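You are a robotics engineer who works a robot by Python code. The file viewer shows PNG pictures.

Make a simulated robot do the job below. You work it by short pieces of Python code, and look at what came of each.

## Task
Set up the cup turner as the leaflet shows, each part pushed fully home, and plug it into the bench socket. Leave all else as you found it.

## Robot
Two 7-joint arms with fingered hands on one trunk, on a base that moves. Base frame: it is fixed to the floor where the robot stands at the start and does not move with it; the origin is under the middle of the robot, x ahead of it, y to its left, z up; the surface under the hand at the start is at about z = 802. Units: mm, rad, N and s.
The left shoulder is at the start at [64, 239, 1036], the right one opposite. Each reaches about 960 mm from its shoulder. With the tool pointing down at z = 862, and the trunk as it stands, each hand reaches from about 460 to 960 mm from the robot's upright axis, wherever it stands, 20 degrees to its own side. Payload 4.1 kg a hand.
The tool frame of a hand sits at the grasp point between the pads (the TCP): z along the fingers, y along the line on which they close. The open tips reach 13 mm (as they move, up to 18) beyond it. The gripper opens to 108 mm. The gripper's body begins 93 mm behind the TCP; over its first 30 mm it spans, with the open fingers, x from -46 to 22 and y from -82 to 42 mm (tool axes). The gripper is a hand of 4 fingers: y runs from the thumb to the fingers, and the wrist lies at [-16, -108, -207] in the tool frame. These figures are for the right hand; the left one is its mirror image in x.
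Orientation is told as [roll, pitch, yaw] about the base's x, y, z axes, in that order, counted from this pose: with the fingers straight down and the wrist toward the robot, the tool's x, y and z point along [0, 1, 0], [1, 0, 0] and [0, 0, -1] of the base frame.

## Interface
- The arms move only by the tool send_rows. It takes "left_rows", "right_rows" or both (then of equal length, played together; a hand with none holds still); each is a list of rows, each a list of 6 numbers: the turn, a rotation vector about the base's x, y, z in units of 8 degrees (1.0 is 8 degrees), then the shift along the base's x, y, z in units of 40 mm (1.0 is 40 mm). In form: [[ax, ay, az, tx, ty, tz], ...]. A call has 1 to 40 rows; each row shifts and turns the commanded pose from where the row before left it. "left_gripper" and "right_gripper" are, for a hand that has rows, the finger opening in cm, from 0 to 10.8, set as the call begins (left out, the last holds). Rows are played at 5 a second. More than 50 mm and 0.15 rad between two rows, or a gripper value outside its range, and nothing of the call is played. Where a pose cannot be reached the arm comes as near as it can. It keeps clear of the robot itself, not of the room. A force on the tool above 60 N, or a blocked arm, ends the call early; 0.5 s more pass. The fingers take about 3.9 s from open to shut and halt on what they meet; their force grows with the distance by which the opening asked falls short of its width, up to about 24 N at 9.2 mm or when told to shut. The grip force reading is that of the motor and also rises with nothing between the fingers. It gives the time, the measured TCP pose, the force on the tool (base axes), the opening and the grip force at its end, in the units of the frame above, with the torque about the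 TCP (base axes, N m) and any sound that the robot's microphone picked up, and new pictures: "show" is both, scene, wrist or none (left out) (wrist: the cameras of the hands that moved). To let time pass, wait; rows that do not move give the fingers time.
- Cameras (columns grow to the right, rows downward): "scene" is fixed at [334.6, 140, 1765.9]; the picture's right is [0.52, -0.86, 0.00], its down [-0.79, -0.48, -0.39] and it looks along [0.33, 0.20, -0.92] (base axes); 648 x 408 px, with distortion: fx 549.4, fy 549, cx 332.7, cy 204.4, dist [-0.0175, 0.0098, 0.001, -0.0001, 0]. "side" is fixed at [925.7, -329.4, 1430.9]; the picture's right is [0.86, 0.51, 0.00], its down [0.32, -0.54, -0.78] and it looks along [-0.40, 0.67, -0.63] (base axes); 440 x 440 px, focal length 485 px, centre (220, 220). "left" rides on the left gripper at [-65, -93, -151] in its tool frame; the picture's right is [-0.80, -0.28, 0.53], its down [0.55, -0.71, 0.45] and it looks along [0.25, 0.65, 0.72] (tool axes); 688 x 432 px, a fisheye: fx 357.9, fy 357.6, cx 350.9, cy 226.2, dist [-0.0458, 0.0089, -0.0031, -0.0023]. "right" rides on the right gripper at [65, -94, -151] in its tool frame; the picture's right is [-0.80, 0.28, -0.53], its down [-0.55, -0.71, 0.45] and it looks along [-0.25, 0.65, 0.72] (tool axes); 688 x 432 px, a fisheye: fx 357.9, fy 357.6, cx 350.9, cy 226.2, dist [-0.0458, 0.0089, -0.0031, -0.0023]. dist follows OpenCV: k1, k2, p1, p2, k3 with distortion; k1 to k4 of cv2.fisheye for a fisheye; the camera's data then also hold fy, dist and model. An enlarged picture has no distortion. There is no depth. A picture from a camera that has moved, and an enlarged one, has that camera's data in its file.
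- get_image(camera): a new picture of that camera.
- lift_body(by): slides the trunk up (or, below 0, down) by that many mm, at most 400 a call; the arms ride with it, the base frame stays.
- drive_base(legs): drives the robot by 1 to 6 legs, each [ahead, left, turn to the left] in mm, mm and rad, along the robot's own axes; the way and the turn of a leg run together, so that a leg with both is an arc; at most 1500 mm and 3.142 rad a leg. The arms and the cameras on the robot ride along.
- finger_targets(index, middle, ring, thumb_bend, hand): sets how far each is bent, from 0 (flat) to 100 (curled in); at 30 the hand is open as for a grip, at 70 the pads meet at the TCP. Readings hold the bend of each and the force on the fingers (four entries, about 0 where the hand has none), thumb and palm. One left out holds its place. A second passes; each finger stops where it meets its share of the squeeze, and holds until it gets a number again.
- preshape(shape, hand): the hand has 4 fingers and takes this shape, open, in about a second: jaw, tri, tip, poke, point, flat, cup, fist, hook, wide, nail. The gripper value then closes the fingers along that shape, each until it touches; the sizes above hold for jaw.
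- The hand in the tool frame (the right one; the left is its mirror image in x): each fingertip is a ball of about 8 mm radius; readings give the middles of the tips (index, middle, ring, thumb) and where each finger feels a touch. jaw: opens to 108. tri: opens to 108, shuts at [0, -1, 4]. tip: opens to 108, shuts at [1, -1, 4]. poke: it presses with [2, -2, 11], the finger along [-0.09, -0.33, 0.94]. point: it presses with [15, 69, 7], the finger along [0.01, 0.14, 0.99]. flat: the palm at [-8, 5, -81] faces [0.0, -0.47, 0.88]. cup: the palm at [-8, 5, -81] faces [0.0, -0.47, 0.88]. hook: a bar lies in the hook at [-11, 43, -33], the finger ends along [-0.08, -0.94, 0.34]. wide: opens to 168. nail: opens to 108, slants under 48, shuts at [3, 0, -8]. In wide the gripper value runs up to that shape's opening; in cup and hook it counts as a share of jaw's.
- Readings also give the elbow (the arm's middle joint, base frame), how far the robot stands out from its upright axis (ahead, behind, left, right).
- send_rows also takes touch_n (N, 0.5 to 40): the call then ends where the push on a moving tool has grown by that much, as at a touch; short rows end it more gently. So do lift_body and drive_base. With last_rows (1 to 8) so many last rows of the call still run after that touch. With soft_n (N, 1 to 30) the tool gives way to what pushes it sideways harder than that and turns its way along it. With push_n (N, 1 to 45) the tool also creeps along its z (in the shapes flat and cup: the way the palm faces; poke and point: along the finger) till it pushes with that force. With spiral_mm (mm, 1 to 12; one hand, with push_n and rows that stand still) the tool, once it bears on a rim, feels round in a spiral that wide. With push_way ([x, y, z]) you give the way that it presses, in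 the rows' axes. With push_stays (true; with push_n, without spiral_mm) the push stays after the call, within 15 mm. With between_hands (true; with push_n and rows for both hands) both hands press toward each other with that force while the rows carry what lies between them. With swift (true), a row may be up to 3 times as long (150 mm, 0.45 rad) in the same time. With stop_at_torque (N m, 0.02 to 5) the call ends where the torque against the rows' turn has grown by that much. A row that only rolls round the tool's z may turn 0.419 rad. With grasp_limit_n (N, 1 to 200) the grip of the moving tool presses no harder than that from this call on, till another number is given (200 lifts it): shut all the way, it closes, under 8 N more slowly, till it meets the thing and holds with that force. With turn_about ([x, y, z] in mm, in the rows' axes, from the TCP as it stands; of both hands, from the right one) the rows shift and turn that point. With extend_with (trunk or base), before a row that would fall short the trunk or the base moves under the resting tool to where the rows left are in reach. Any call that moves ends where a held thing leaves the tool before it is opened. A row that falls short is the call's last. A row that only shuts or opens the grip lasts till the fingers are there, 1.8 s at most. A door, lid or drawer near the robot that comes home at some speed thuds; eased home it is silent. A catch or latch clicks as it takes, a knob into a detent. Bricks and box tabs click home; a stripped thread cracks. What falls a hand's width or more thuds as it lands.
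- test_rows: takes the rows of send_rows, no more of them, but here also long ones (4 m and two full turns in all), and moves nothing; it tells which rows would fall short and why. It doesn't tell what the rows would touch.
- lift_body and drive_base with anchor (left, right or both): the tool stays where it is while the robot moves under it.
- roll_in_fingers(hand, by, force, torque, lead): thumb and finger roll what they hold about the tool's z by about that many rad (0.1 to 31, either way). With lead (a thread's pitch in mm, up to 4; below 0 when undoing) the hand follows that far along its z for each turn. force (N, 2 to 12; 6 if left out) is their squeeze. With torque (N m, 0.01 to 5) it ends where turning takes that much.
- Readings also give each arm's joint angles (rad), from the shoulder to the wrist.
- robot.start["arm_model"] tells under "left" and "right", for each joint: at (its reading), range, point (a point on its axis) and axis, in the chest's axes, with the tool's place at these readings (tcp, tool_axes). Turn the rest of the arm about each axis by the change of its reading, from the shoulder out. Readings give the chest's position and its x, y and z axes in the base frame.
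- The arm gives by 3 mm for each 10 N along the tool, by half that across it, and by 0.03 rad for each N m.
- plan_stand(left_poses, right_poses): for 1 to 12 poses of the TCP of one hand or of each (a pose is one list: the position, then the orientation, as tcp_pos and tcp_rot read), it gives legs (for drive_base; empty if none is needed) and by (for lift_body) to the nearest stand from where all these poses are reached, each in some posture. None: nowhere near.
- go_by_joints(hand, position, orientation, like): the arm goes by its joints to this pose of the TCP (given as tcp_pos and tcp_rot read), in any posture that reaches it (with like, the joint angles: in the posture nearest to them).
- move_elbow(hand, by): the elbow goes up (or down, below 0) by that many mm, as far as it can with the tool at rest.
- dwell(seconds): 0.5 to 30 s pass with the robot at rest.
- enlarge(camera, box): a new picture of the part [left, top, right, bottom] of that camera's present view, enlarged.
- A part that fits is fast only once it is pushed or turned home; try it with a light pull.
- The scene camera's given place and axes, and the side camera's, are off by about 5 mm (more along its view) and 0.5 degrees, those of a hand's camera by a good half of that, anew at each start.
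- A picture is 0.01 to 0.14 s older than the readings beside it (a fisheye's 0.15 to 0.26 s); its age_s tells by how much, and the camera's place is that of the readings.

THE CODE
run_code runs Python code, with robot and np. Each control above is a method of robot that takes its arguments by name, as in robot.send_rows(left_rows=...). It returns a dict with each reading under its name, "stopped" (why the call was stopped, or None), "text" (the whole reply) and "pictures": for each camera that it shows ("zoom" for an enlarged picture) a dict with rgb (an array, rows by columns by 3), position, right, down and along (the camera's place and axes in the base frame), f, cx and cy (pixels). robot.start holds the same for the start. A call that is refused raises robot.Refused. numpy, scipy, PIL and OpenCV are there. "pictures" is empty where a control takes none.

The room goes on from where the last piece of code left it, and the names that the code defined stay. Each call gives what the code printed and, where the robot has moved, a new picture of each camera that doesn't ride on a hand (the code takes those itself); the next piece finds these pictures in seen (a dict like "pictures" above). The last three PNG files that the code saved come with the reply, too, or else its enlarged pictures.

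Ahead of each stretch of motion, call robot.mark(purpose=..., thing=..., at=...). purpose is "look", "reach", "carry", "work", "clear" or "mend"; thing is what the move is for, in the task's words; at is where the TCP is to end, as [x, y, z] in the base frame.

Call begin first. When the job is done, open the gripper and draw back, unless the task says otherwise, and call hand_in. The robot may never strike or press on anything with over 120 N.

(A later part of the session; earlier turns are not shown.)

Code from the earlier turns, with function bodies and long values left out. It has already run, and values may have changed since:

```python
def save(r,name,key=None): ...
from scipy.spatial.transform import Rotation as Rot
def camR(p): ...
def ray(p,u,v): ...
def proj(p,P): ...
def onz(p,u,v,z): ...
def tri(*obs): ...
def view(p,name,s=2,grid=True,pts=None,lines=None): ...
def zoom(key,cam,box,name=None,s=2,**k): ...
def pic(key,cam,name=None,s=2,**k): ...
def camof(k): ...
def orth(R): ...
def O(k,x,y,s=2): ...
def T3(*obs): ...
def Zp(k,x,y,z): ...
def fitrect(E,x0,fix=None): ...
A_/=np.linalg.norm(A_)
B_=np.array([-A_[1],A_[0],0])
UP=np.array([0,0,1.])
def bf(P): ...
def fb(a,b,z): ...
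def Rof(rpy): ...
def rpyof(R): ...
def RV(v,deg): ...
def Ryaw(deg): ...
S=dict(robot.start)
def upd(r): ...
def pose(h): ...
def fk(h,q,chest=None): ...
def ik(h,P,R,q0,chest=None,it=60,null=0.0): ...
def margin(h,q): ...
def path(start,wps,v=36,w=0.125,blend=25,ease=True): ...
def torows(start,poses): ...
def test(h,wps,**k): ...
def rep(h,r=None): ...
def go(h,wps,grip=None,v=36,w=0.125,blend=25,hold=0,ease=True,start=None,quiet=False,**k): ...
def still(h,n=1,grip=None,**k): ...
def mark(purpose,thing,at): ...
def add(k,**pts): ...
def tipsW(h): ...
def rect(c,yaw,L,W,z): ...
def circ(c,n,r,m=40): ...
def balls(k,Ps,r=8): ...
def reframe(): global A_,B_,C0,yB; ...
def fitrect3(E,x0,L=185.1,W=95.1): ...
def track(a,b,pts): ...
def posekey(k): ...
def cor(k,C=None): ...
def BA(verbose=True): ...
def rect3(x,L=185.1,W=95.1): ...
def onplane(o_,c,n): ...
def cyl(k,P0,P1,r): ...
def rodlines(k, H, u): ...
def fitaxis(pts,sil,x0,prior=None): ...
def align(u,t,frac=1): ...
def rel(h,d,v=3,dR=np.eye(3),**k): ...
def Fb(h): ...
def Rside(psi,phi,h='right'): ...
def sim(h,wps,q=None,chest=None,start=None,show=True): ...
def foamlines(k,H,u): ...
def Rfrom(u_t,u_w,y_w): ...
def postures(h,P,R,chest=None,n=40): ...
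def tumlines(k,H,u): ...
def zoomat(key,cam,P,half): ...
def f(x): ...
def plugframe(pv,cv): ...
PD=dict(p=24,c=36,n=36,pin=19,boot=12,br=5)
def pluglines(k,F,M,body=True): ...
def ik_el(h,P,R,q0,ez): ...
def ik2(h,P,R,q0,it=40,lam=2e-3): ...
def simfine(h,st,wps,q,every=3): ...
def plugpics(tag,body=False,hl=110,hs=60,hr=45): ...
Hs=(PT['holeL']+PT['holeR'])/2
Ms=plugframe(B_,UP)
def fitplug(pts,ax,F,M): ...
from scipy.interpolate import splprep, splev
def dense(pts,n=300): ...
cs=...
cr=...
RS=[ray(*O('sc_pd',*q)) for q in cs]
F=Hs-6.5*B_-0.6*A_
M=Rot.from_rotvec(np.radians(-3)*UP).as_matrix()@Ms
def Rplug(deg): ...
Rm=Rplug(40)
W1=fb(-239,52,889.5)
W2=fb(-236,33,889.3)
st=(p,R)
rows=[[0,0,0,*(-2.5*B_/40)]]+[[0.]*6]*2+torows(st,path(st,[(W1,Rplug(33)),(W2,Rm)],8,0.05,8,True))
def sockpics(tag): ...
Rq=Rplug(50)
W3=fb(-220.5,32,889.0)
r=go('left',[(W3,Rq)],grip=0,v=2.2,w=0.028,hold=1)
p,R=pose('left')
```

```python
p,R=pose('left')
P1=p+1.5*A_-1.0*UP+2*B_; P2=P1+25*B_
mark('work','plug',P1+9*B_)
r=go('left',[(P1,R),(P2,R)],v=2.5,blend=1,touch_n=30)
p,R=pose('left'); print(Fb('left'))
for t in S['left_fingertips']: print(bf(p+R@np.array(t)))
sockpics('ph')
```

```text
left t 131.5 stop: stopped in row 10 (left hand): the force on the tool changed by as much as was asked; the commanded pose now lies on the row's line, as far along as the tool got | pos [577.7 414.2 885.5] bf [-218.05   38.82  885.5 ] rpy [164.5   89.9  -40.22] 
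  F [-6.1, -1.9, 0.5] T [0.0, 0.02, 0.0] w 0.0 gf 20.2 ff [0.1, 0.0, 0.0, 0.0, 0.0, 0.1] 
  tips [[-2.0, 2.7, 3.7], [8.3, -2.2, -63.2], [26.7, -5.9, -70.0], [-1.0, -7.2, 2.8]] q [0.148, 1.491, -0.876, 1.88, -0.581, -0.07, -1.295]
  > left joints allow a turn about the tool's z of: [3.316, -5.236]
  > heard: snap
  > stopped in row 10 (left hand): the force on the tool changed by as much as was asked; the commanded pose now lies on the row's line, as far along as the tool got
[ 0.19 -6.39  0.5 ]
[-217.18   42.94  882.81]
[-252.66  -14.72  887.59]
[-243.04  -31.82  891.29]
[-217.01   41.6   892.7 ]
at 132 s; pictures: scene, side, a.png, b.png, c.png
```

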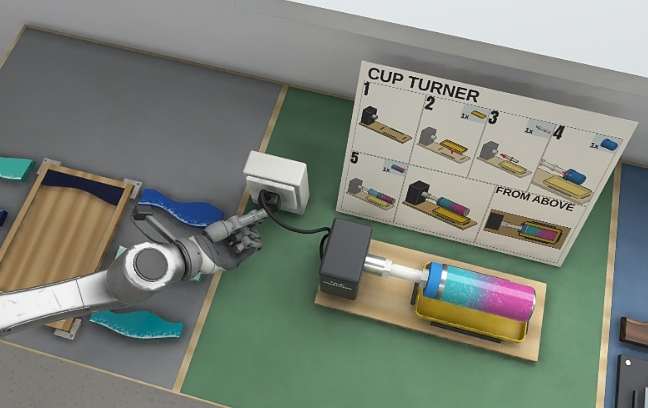

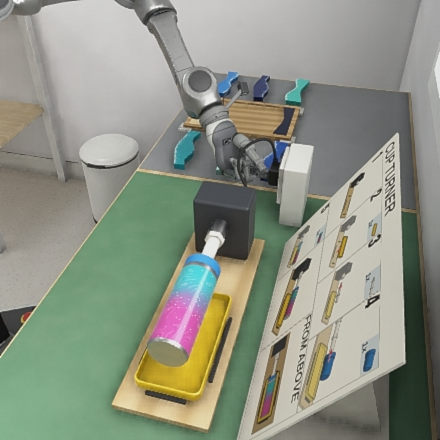

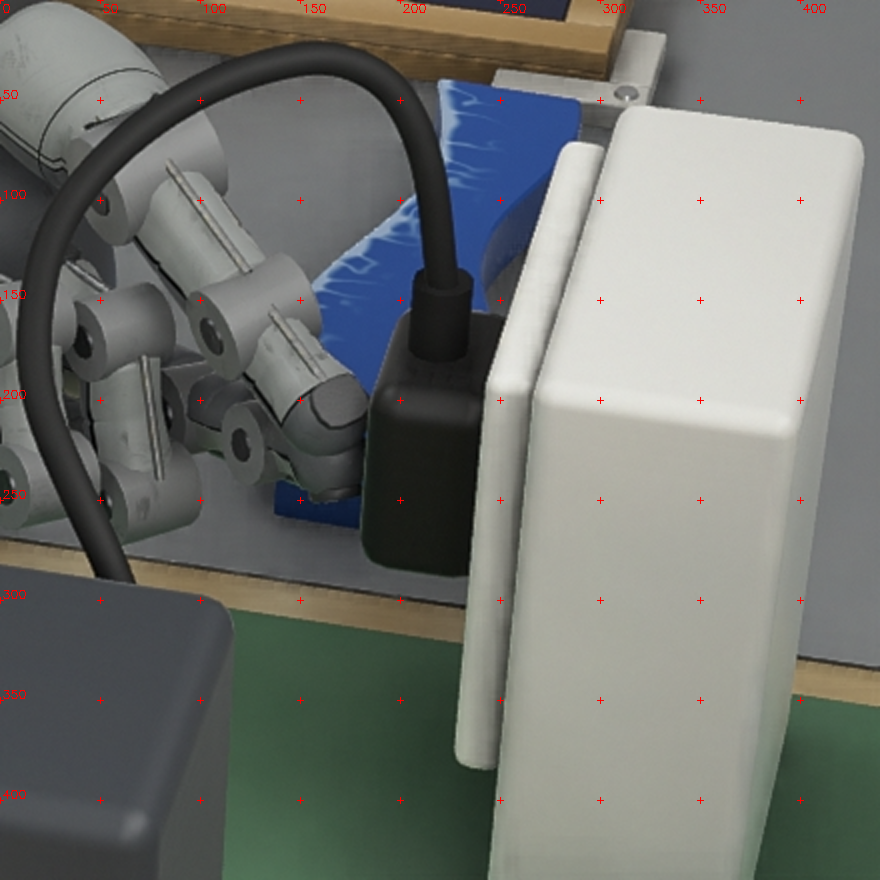

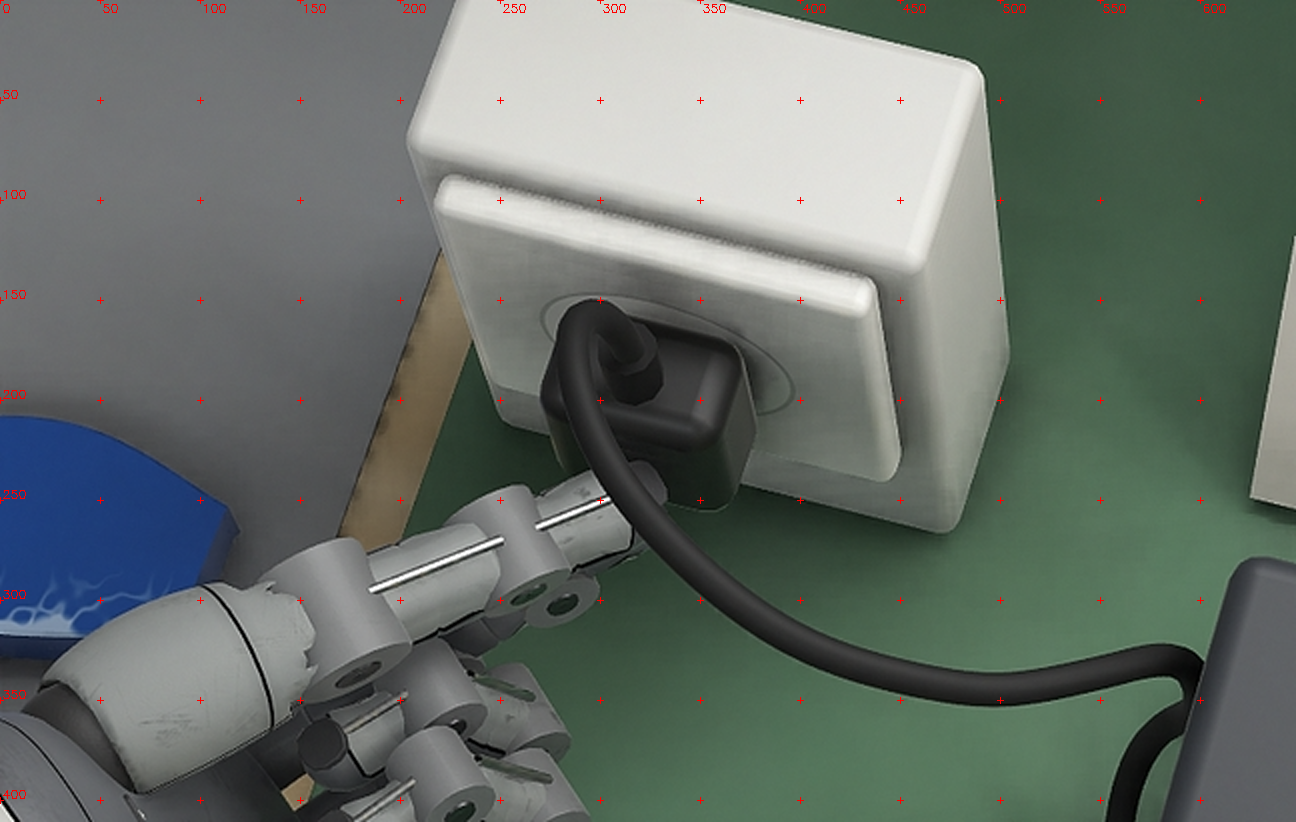

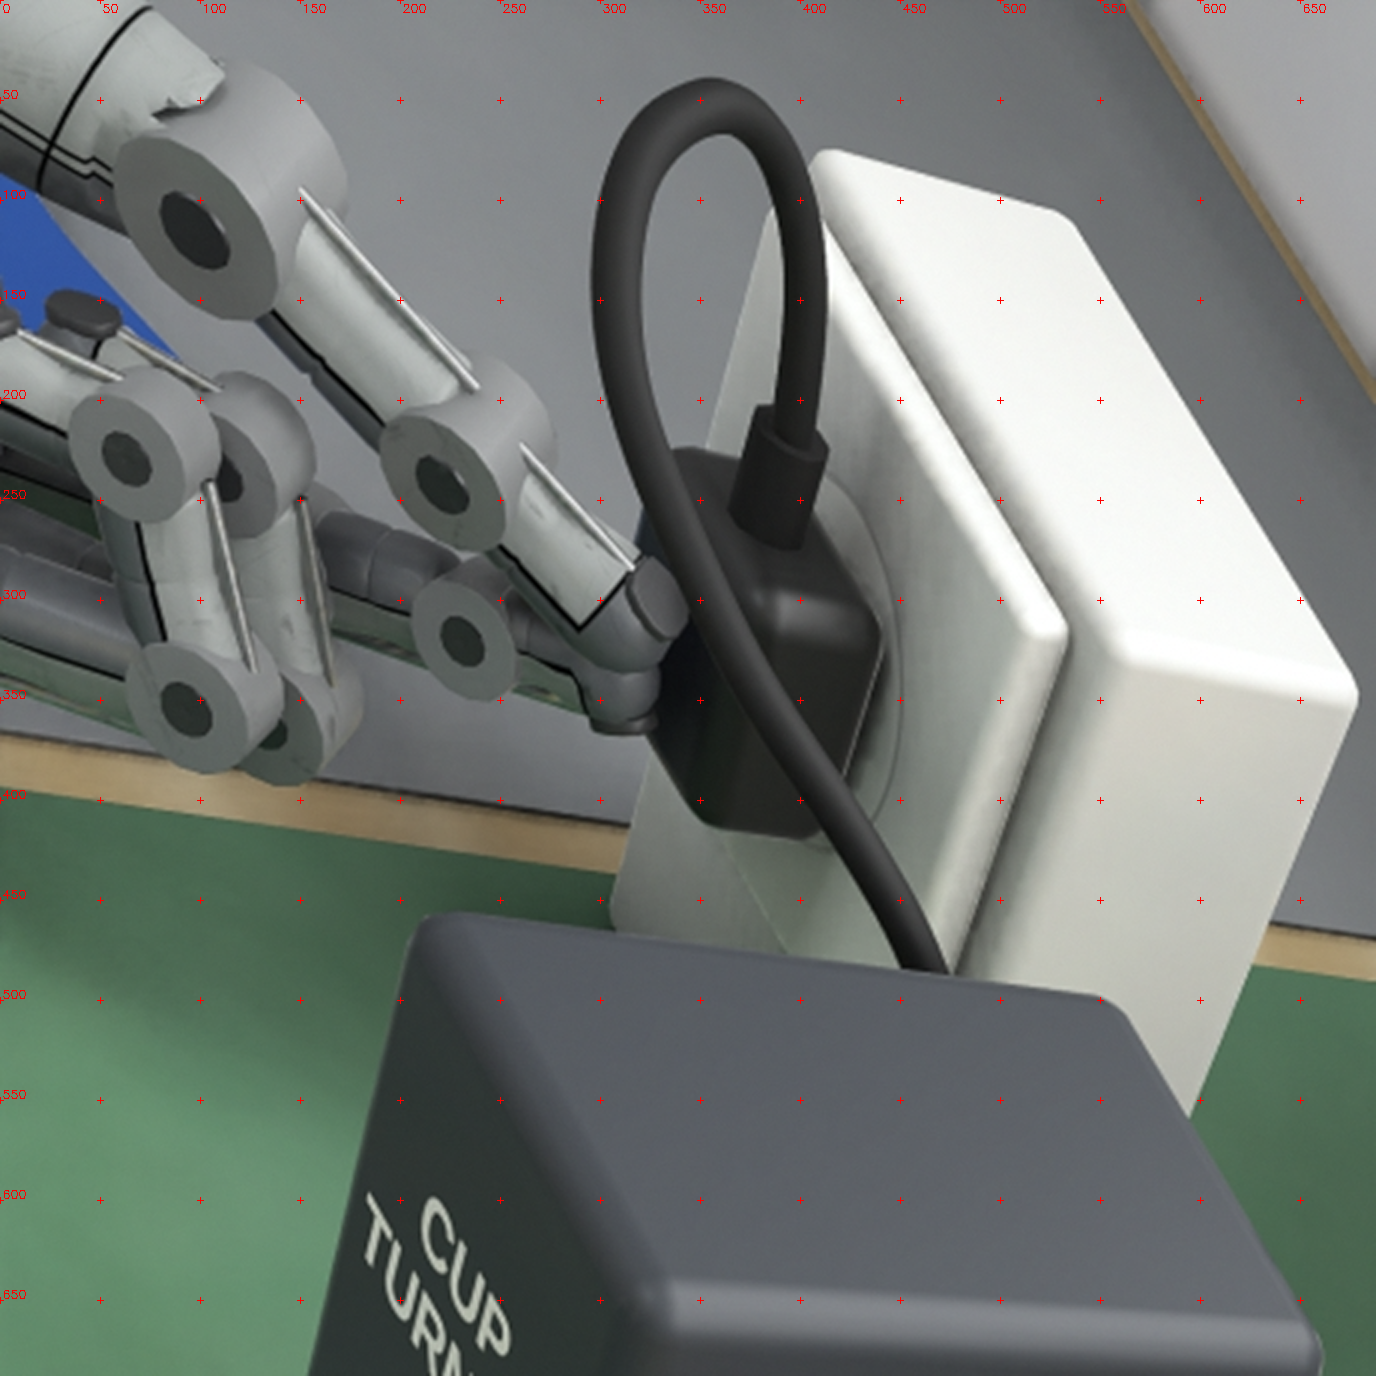

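```python
zoomat('l_ph','left',Hs-10*B_,70)
F=Hs.copy(); M=Ms
view(cor('sd_ph'),'a.png',lines=pluglines('sd_ph',F,M)); view(cor('sc_ph'),'b.png',lines=pluglines('sc_ph',F,M)); view(cor('l_ph'),'c.png')
```

```text
at 132 s; pictures: a.png, b.png, c.png
```

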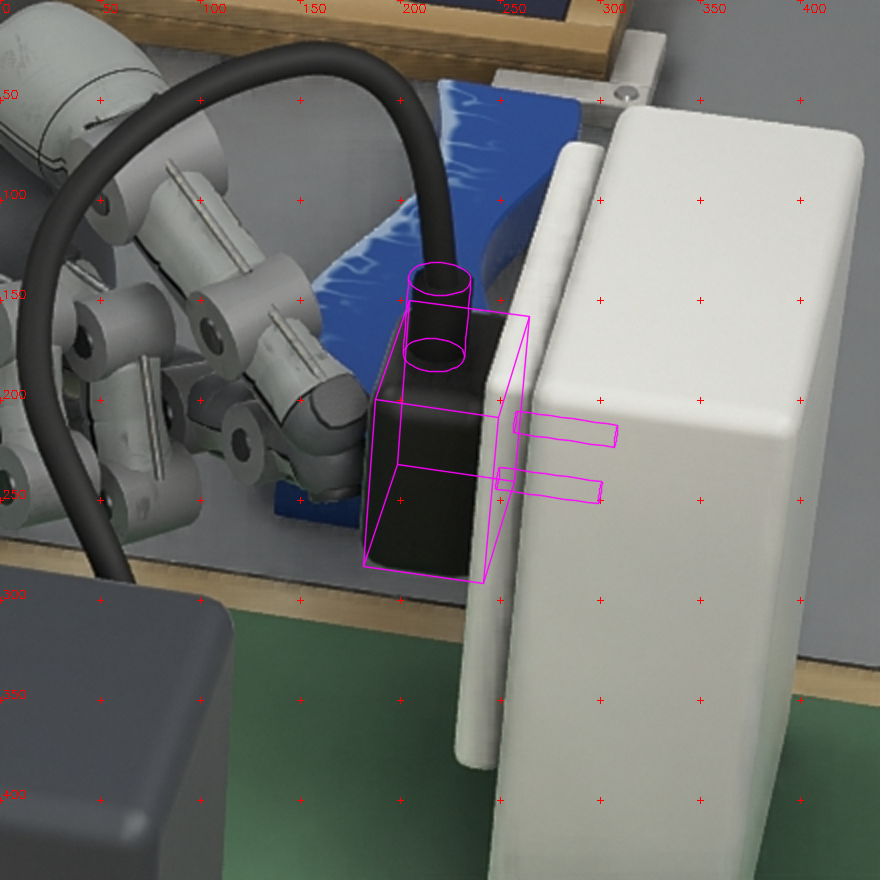

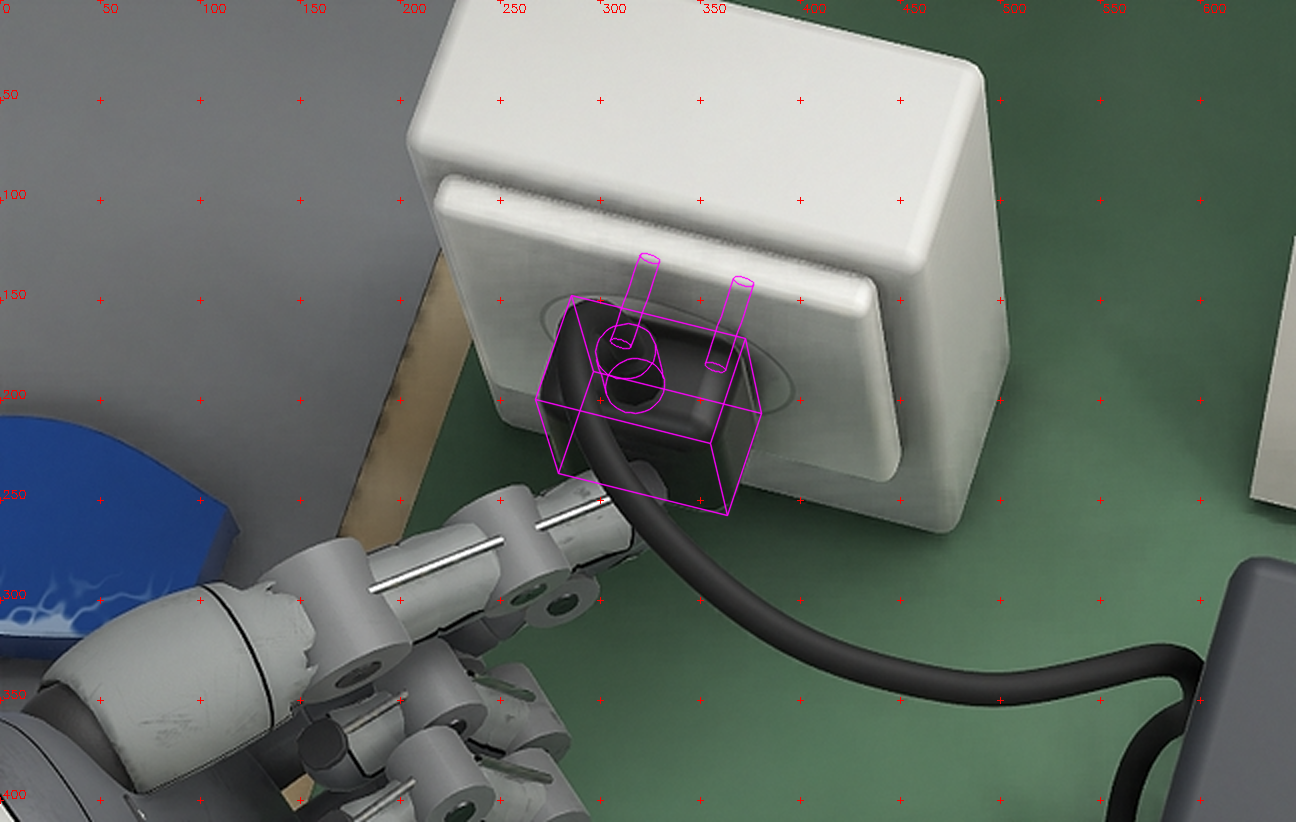

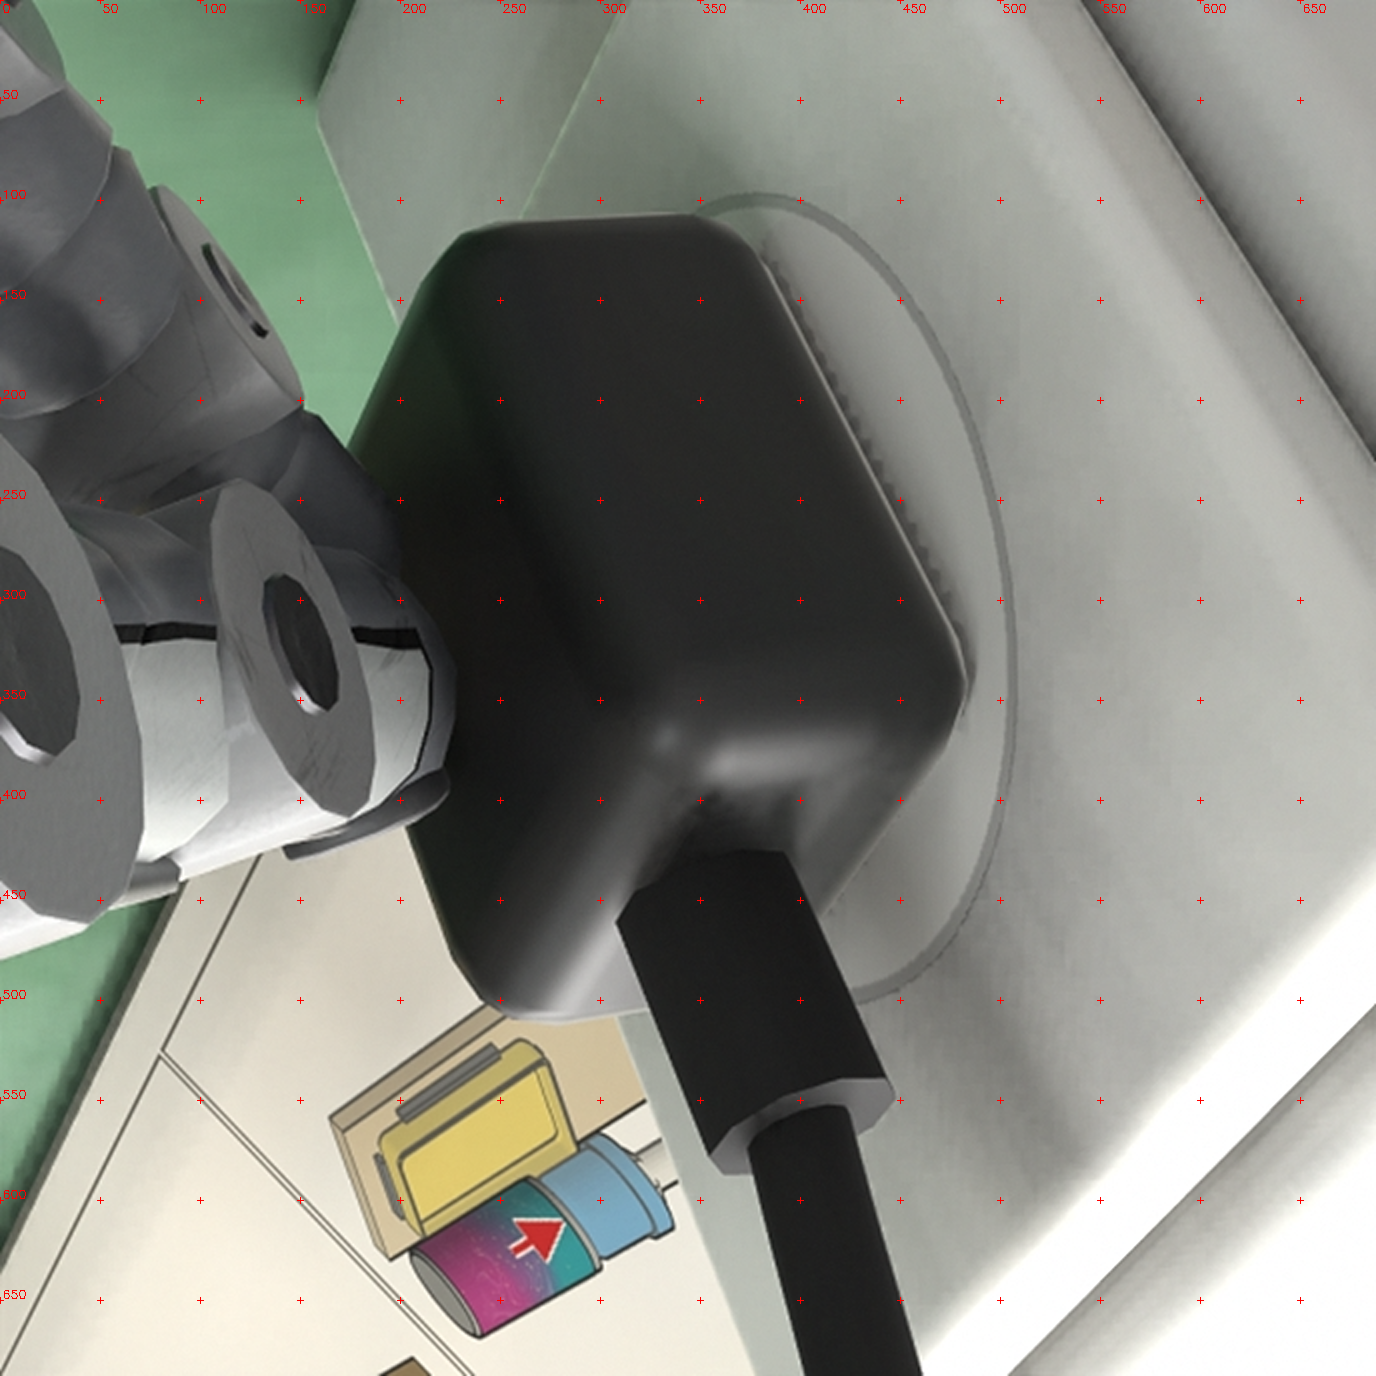

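```python
p,R=pose('left')
Rr=Rot.from_rotvec(np.radians(-3.5)*B_).as_matrix()@Rplug(48)
print(np.array([A_,B_,UP])@Rr)
assert (Rr[:,1]@A_)>0
G=fb(-234.3,57.5,889.4); G0=fb(-235,37,889.4)
mark('reach','plug',G)
r=go('left',[(p-4.5*B_-3*A_,R),(G0,Rr)],grip=4.9,v=3,blend=3,hold=1)
p,R=pose('left')
if S['left_grip_width']>43:
    r=go('left',[(G,Rr)],v=5,touch_n=4)
p,R=pose('left'); print(Fb('left'))
for t in S['left_fingertips']: print(bf(p+R@np.array(t)))
sockpics('pi')
```

```text
[[ 0.74  0.06  0.67]
 [-0.67  0.    0.74]
 [ 0.05 -1.    0.04]]
left t 133.7 stop: None | pos [572.8 431.9 892. ] bf [-236.42   38.87  892.  ] rpy [129.89  86.63 -76.15] 
  F [0.6, -0.7, 0.2] T [0.04, 0.02, -0.01] w 50.4 gf 0.1 ff [0.0, 0.0, 0.0, 0.1, 0.0, 0.0] 
  tips [[0.0, 31.9, 4.3], [9.3, -4.3, -51.2], [27.0, -7.2, -59.8], [2.5, -33.0, 2.8]] q [-0.03, 1.431, -0.634, 1.82, -0.579, 0.079, -1.34]
  > left joints allow a turn about the tool's z of: [3.491, -6.283]
left t 135.4 stop: None | pos [591.9 435.2 890.4] bf [-234.45   58.16  890.4 ] rpy [130.12  86.63 -76.38] 
  F [-0.1, 0.2, 0.5] T [0.0, 0.02, 0.0] w 50.3 gf 0.1 ff [0.0, 0.0, 0.1, 0.1, 0.0, 0.1] 
  tips [[0.0, 31.9, 4.3], [9.3, -4.3, -51.2], [27.0, -7.2, -59.8], [2.5, -33.0, 2.8]] q [0.052, 1.414, -0.688, 1.763, -0.579, 0.11, -1.333]
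  > left joints allow a turn about the tool's z of: [3.491, -6.283]
[-0.22 -0.04  0.5 ]
[-229.7    61.28  858.72]
[-262.11   13.95  893.17]
[-254.93   -4.29  896.54]
[-232.66   58.62  923.56]
at 135 s; pictures: scene, side, a.png, b.png, c.png
```

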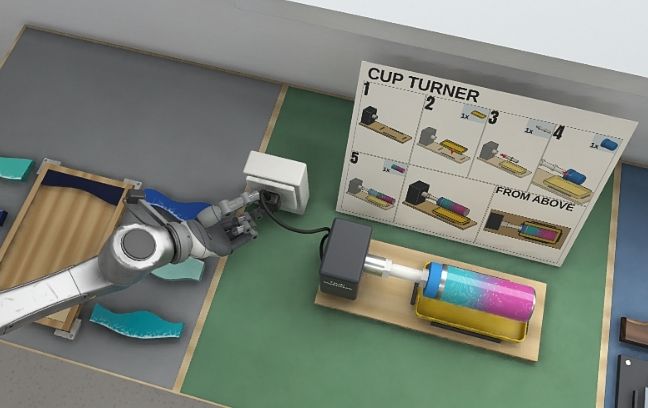

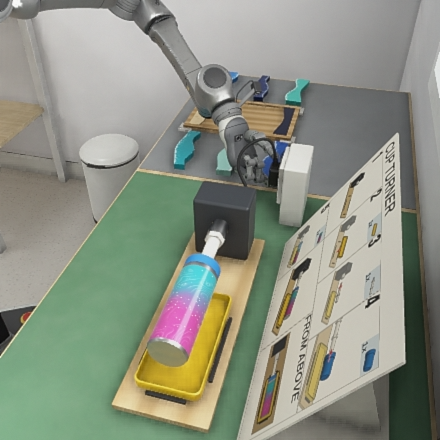

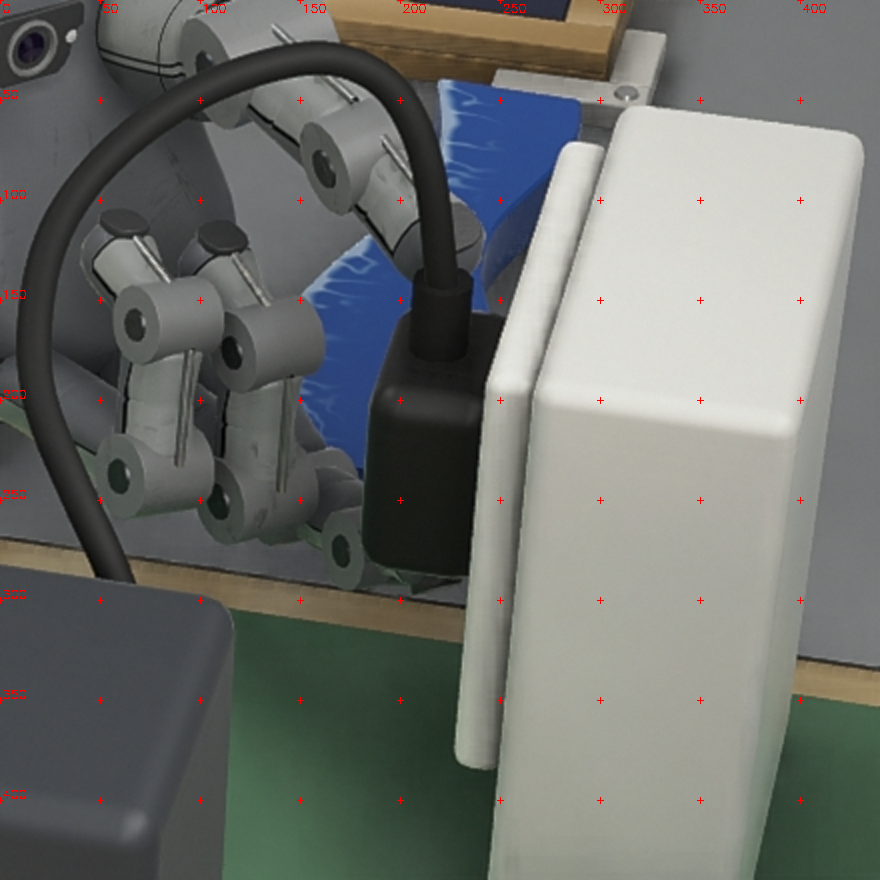

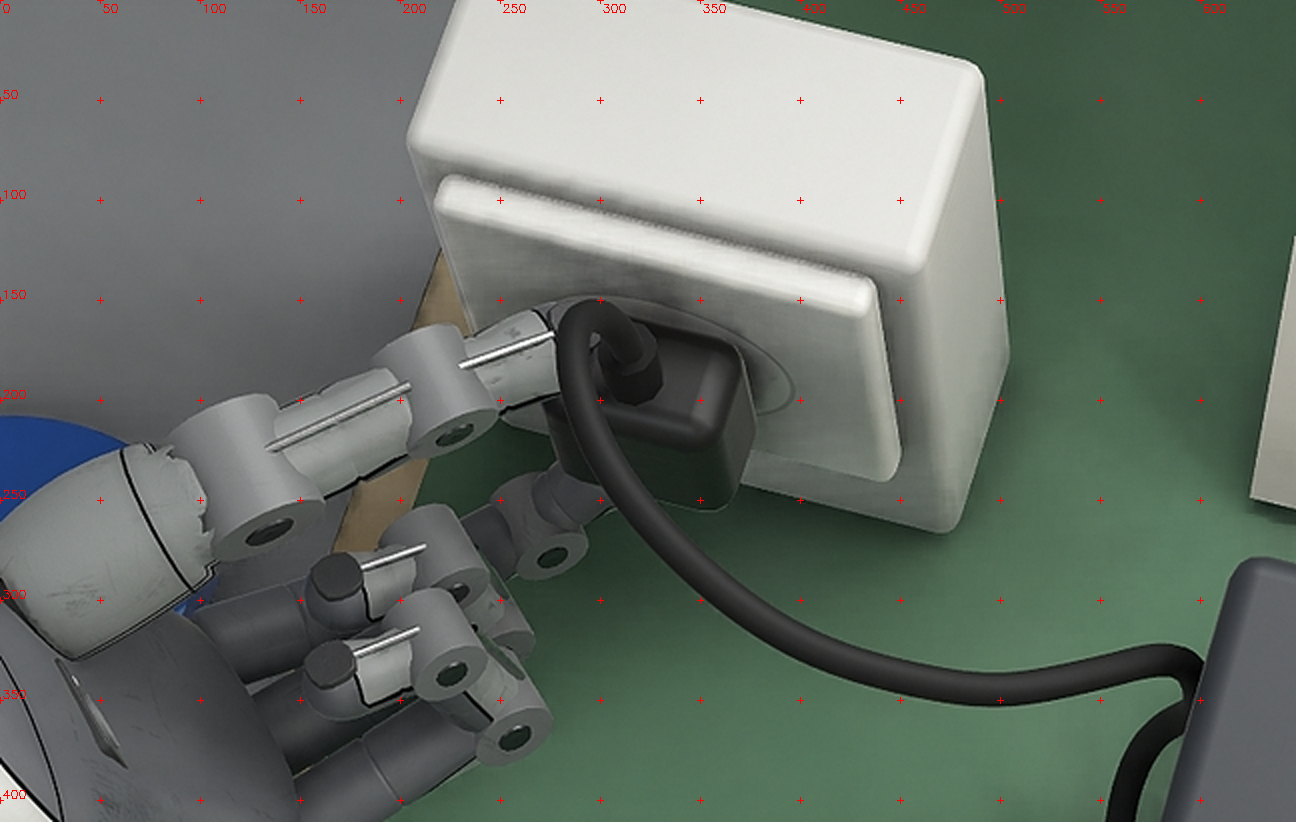

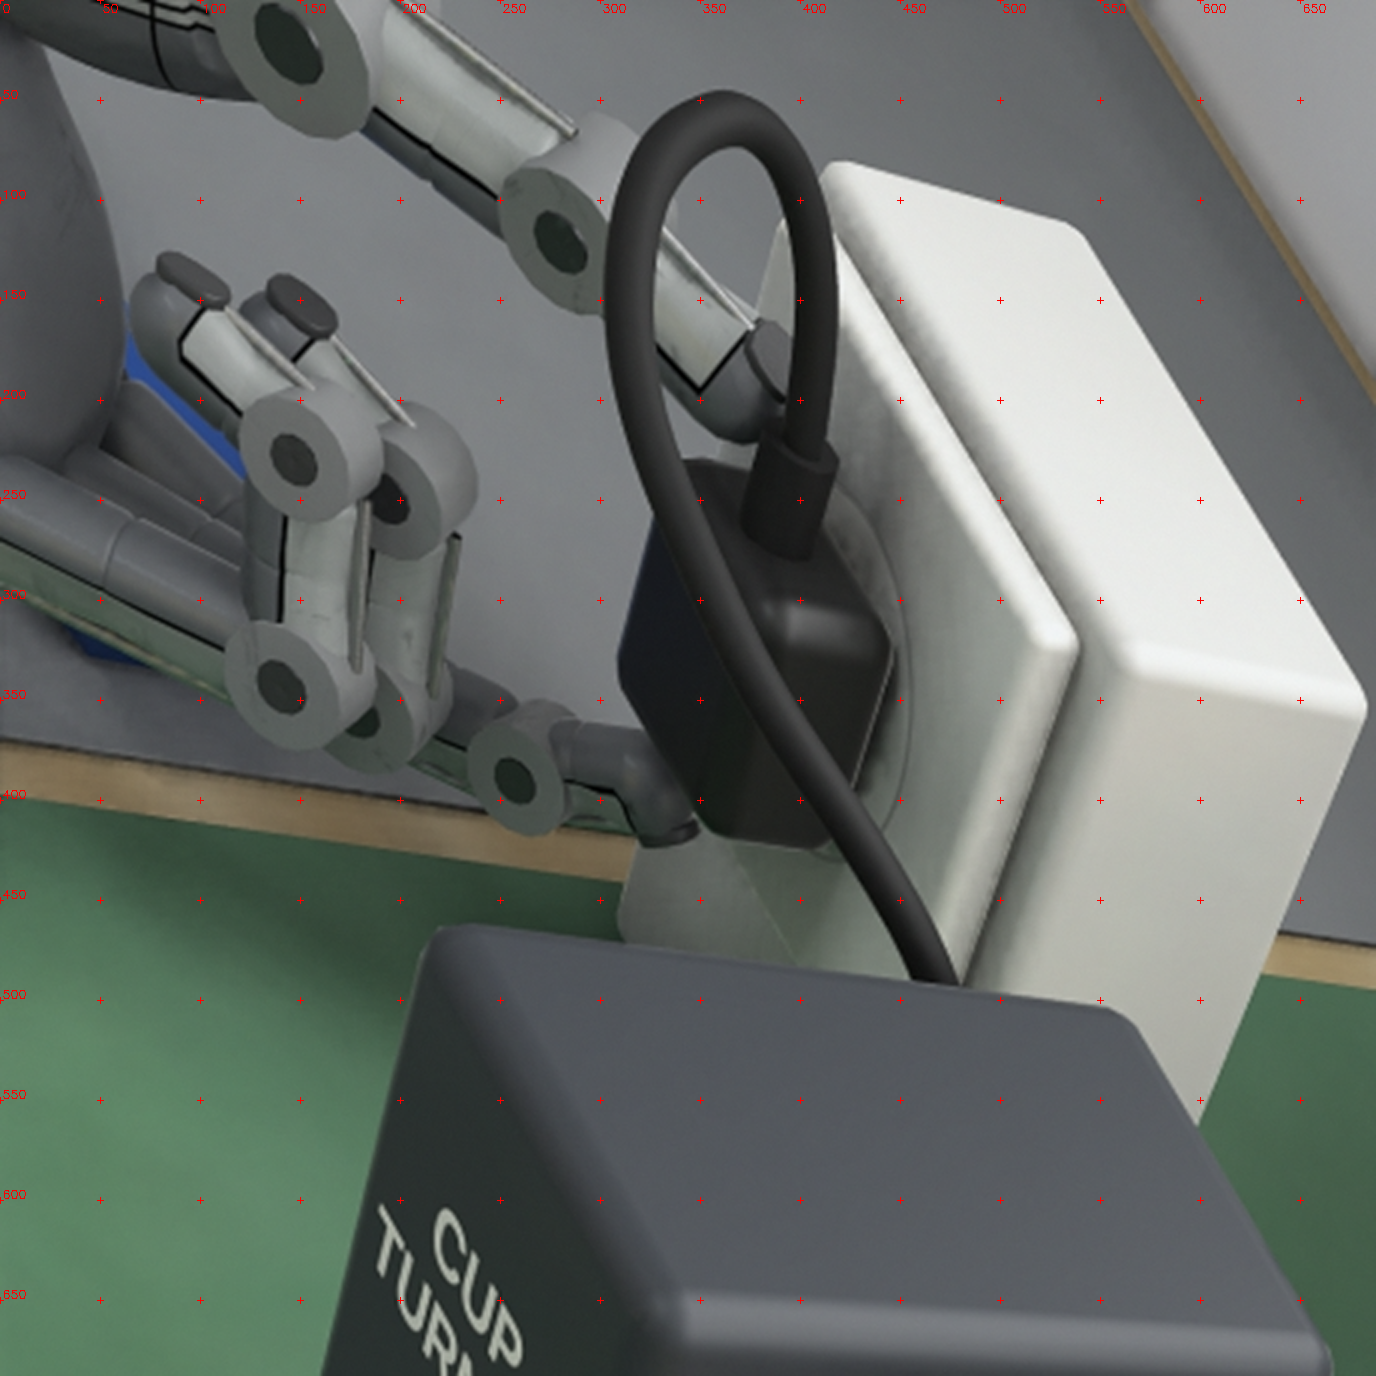

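```python
p,R=pose('left')
mark('reach','plug',p+1.2*B_+0.8*A_-0.8*UP)
d=(1.2*B_+0.8*A_-0.8*UP)/40
r=upd(robot.send_rows(left_rows=[[0.,0.,0.,*map(float,d)]]+[[0.]*6]*5,left_gripper=0,grasp_limit_n=12)); rep('left',r)
F0=Fb('left'); print(F0)
if S['left_grip_width']>28:
    p,R=pose('left'); mark('work','plug',p-1*B_)
    r=rel('left',-3.0*B_,v=1.5,hold=3); print(Fb('left'))
sockpics('pj')
```

```text
left t 137.1 stop: None | pos [594.  435.2 888.6] bf [-233.88   60.18  888.6 ] rpy [131.38  86.46 -75.11] 
  F [-0.4, -0.4, -0.3] T [-0.12, -0.06, -0.01] w 37.0 gf 12.4 ff [10.4, 0.1, 0.1, 0.0, 10.8, 0.0] 
  tips [[-0.9, 23.9, 3.8], [9.4, -3.9, -57.9], [26.7, -7.0, -65.9], [2.0, -30.9, 3.0]] q [0.051, 1.407, -0.684, 1.758, -0.579, 0.115, -1.337]
  > left_mean force: [-0.01, 0.02, 0.47]
  > left_touch: [[-0.2, 19.0, 5.6], -, -, [9.8, -34.0, 12.7]]
  > right_mean force: [0.06, 0.27, 0.08]
  > left joints allow a turn about the tool's z of: [3.491, -6.283]
[-0.02 -0.    0.47]
left t 139.0 stop: None | pos [593.7 435.1 888.6] bf [-233.87   59.86  888.6 ] rpy [129.55  86.23 -76.89] 
  F [4.1, 0.2, -0.3] T [-0.11, 0.08, 0.05] w 36.7 gf 12.1 ff [10.7, 0.0, 0.1, 0.0, 10.7, 0.1] 
  tips [[-0.9, 23.9, 3.8], [9.2, -3.0, -63.2], [27.3, -5.3, -70.6], [2.0, -30.9, 3.0]] q [0.044, 1.408, -0.677, 1.761, -0.578, 0.113, -1.335]
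  > left_mean force: [4.29, 0.38, -0.1]
  > left_touch: [[-0.4, 20.4, 4.8], -, -, [8.7, -33.4, 12.0]]
  > right_mean force: [0.02, 0.04, 0.11]
  > left joints allow a turn about the tool's z of: [3.491, -6.283]
[ 0.79  4.23 -0.1 ]
at 139 s; pictures: scene, side, a.png, b.png, c.png
```

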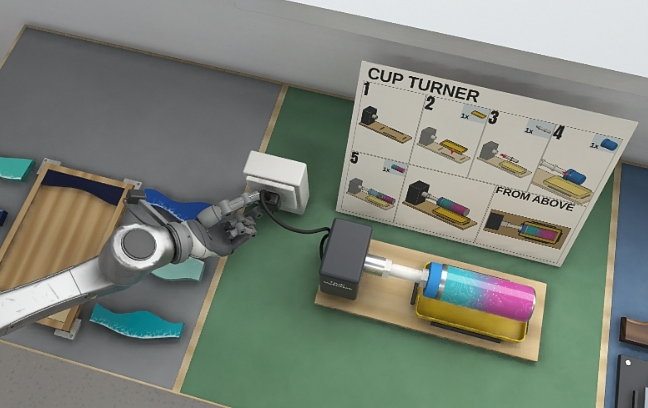

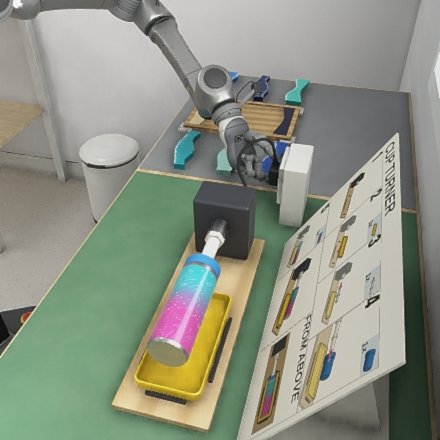

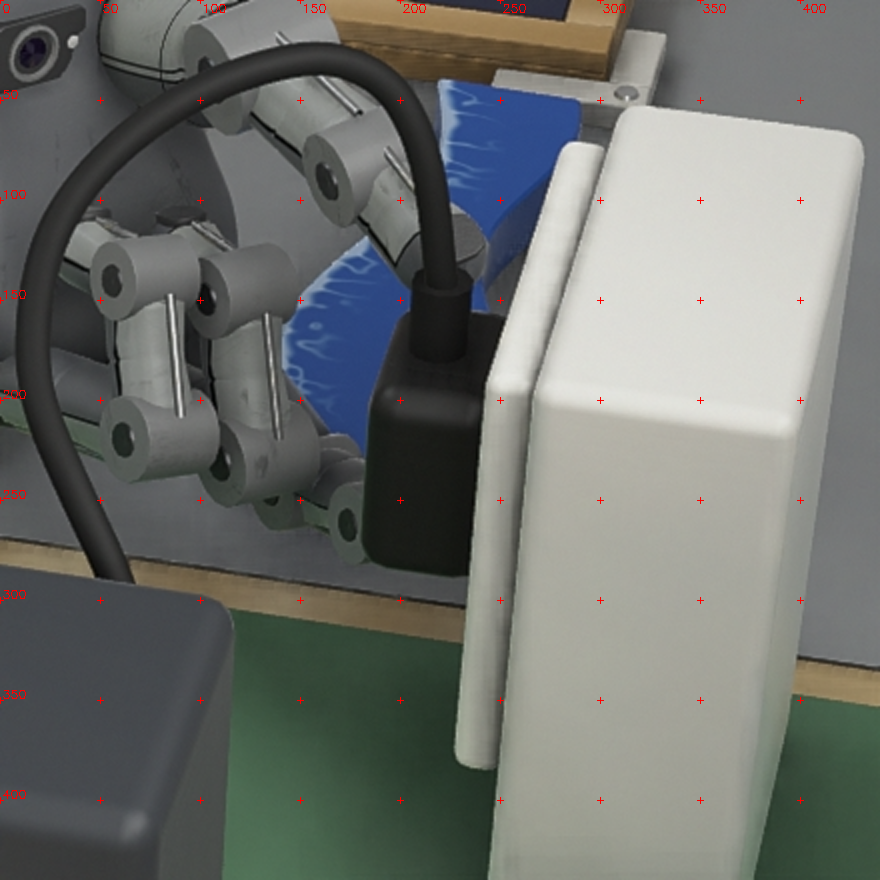

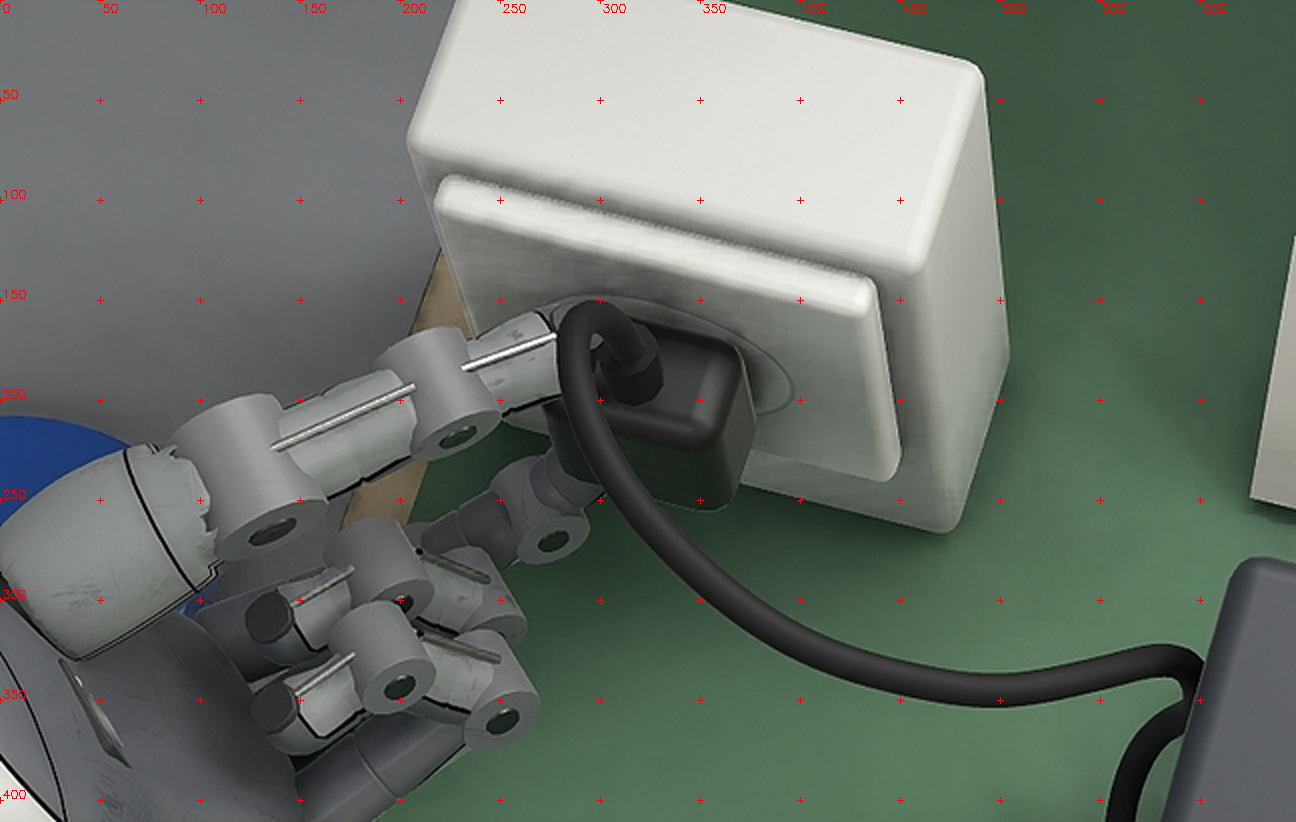

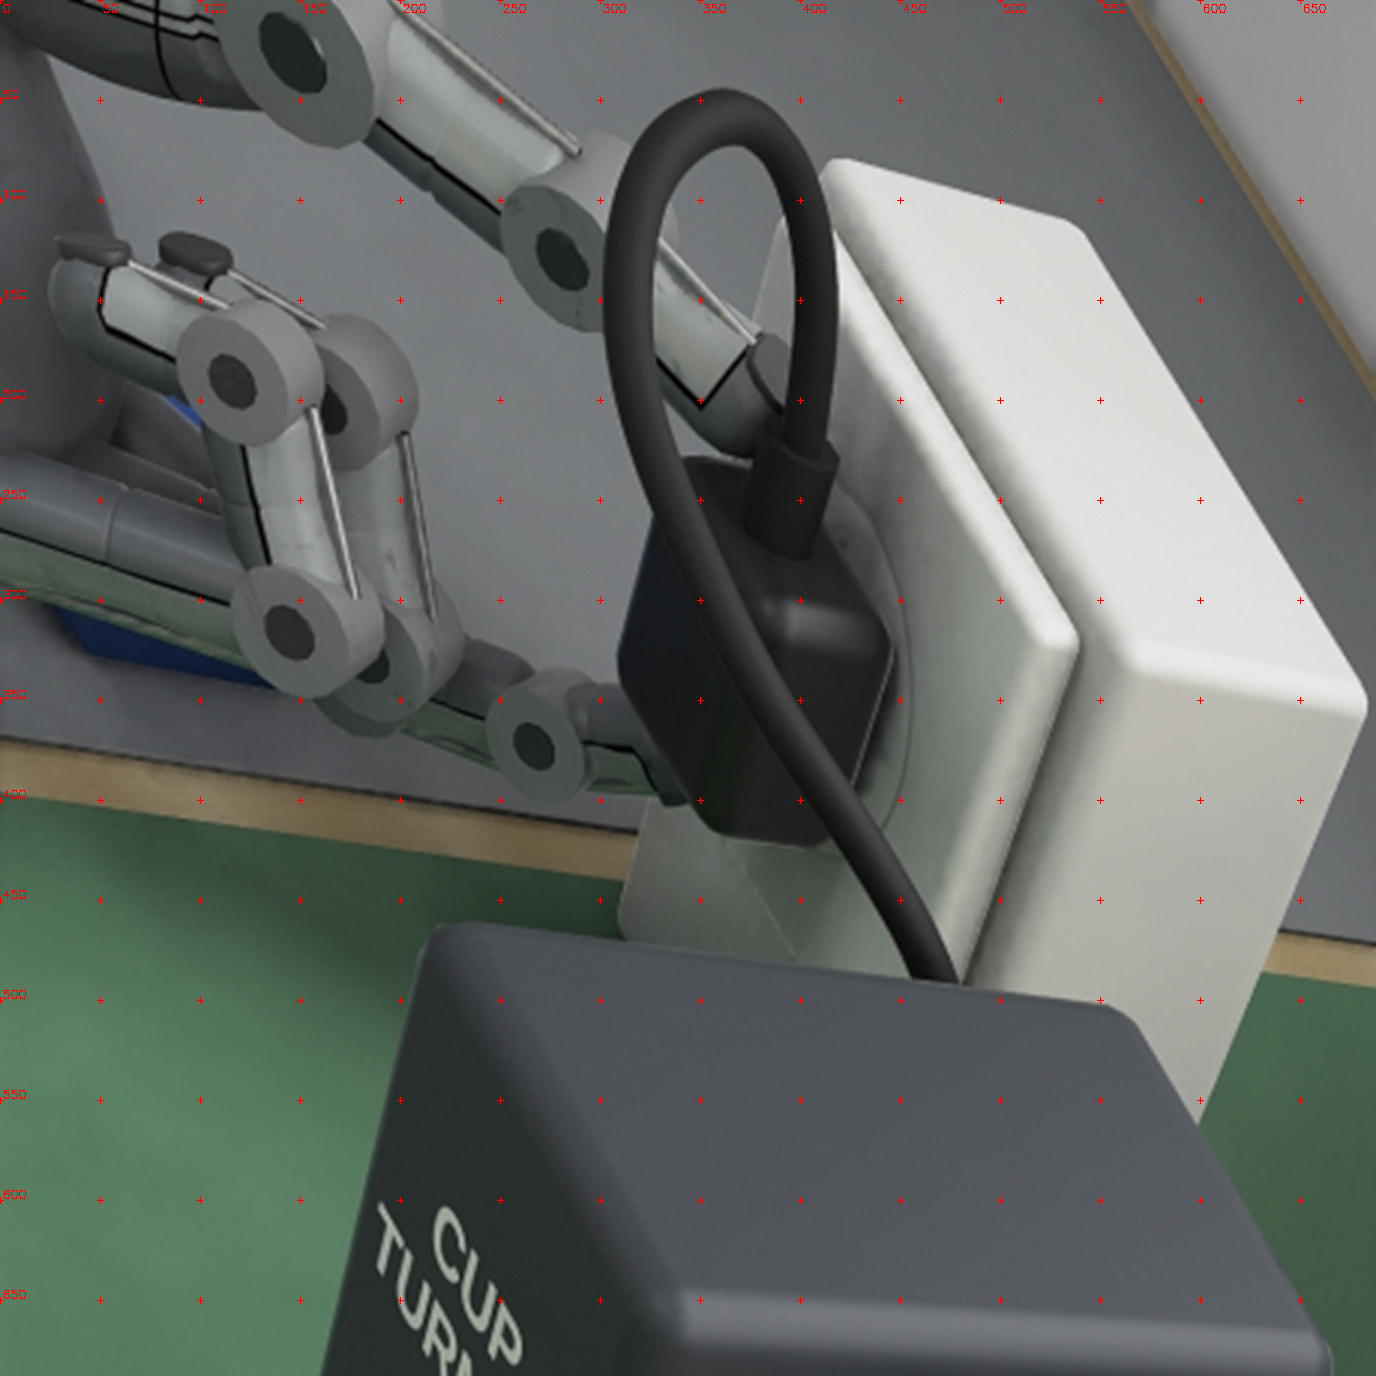

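```python
p,R=pose('left')
E1=p-50*A_-45*B_+3*UP; E2=p-85*A_-115*B_+110*UP
test('left',[(E1,R),(E2,R)])
st=(p,R)
rows=[[0.]*6]*2+torows(st,path(st,[(E1,R),(E2,R)],24,0.1,25,True))
print(len(rows))
mark('clear','plug',E2)
r=upd(robot.send_rows(left_rows=[[float(x) for x in q] for q in rows],left_gripper=6.0,grasp_limit_n=200)); rep('left',r)
print(S['left_elbow'])
sockpics('pk')
```

```text
every row is in reach
left fingertips at the last pose, as now bent (base frame): [[462.0, 483.0, 975.0], [397.0, 505.0, 999.0], [382.0, 492.0, 1002.0], [458.0, 483.0, 1030.0]]
12
left t 143.8 stop: None | pos [457.4 485.3 998.7] bf [-318.95  -57.86  998.7 ] rpy [130.52  86.23 -76.09] 
  F [-0.1, 0.4, -0.5] T [-0.02, 0.03, 0.01] w 63.9 gf 0.0 ff [0.1, 0.1, 0.1, 0.0, 0.0, 0.0] 
  tips [[0.2, 37.7, 4.2], [9.6, -4.4, -50.5], [27.3, -7.9, -59.5], [3.9, -38.3, 3.1]] q [-0.979, 1.466, 0.344, 2.026, -0.52, 0.286, -1.389]
  > left joints allow a turn about the tool's z of: [4.014, -6.109]
[-47.6, 609.3, 1221.8]
at 144 s; pictures: scene, side, a.png, b.png, c.png
```

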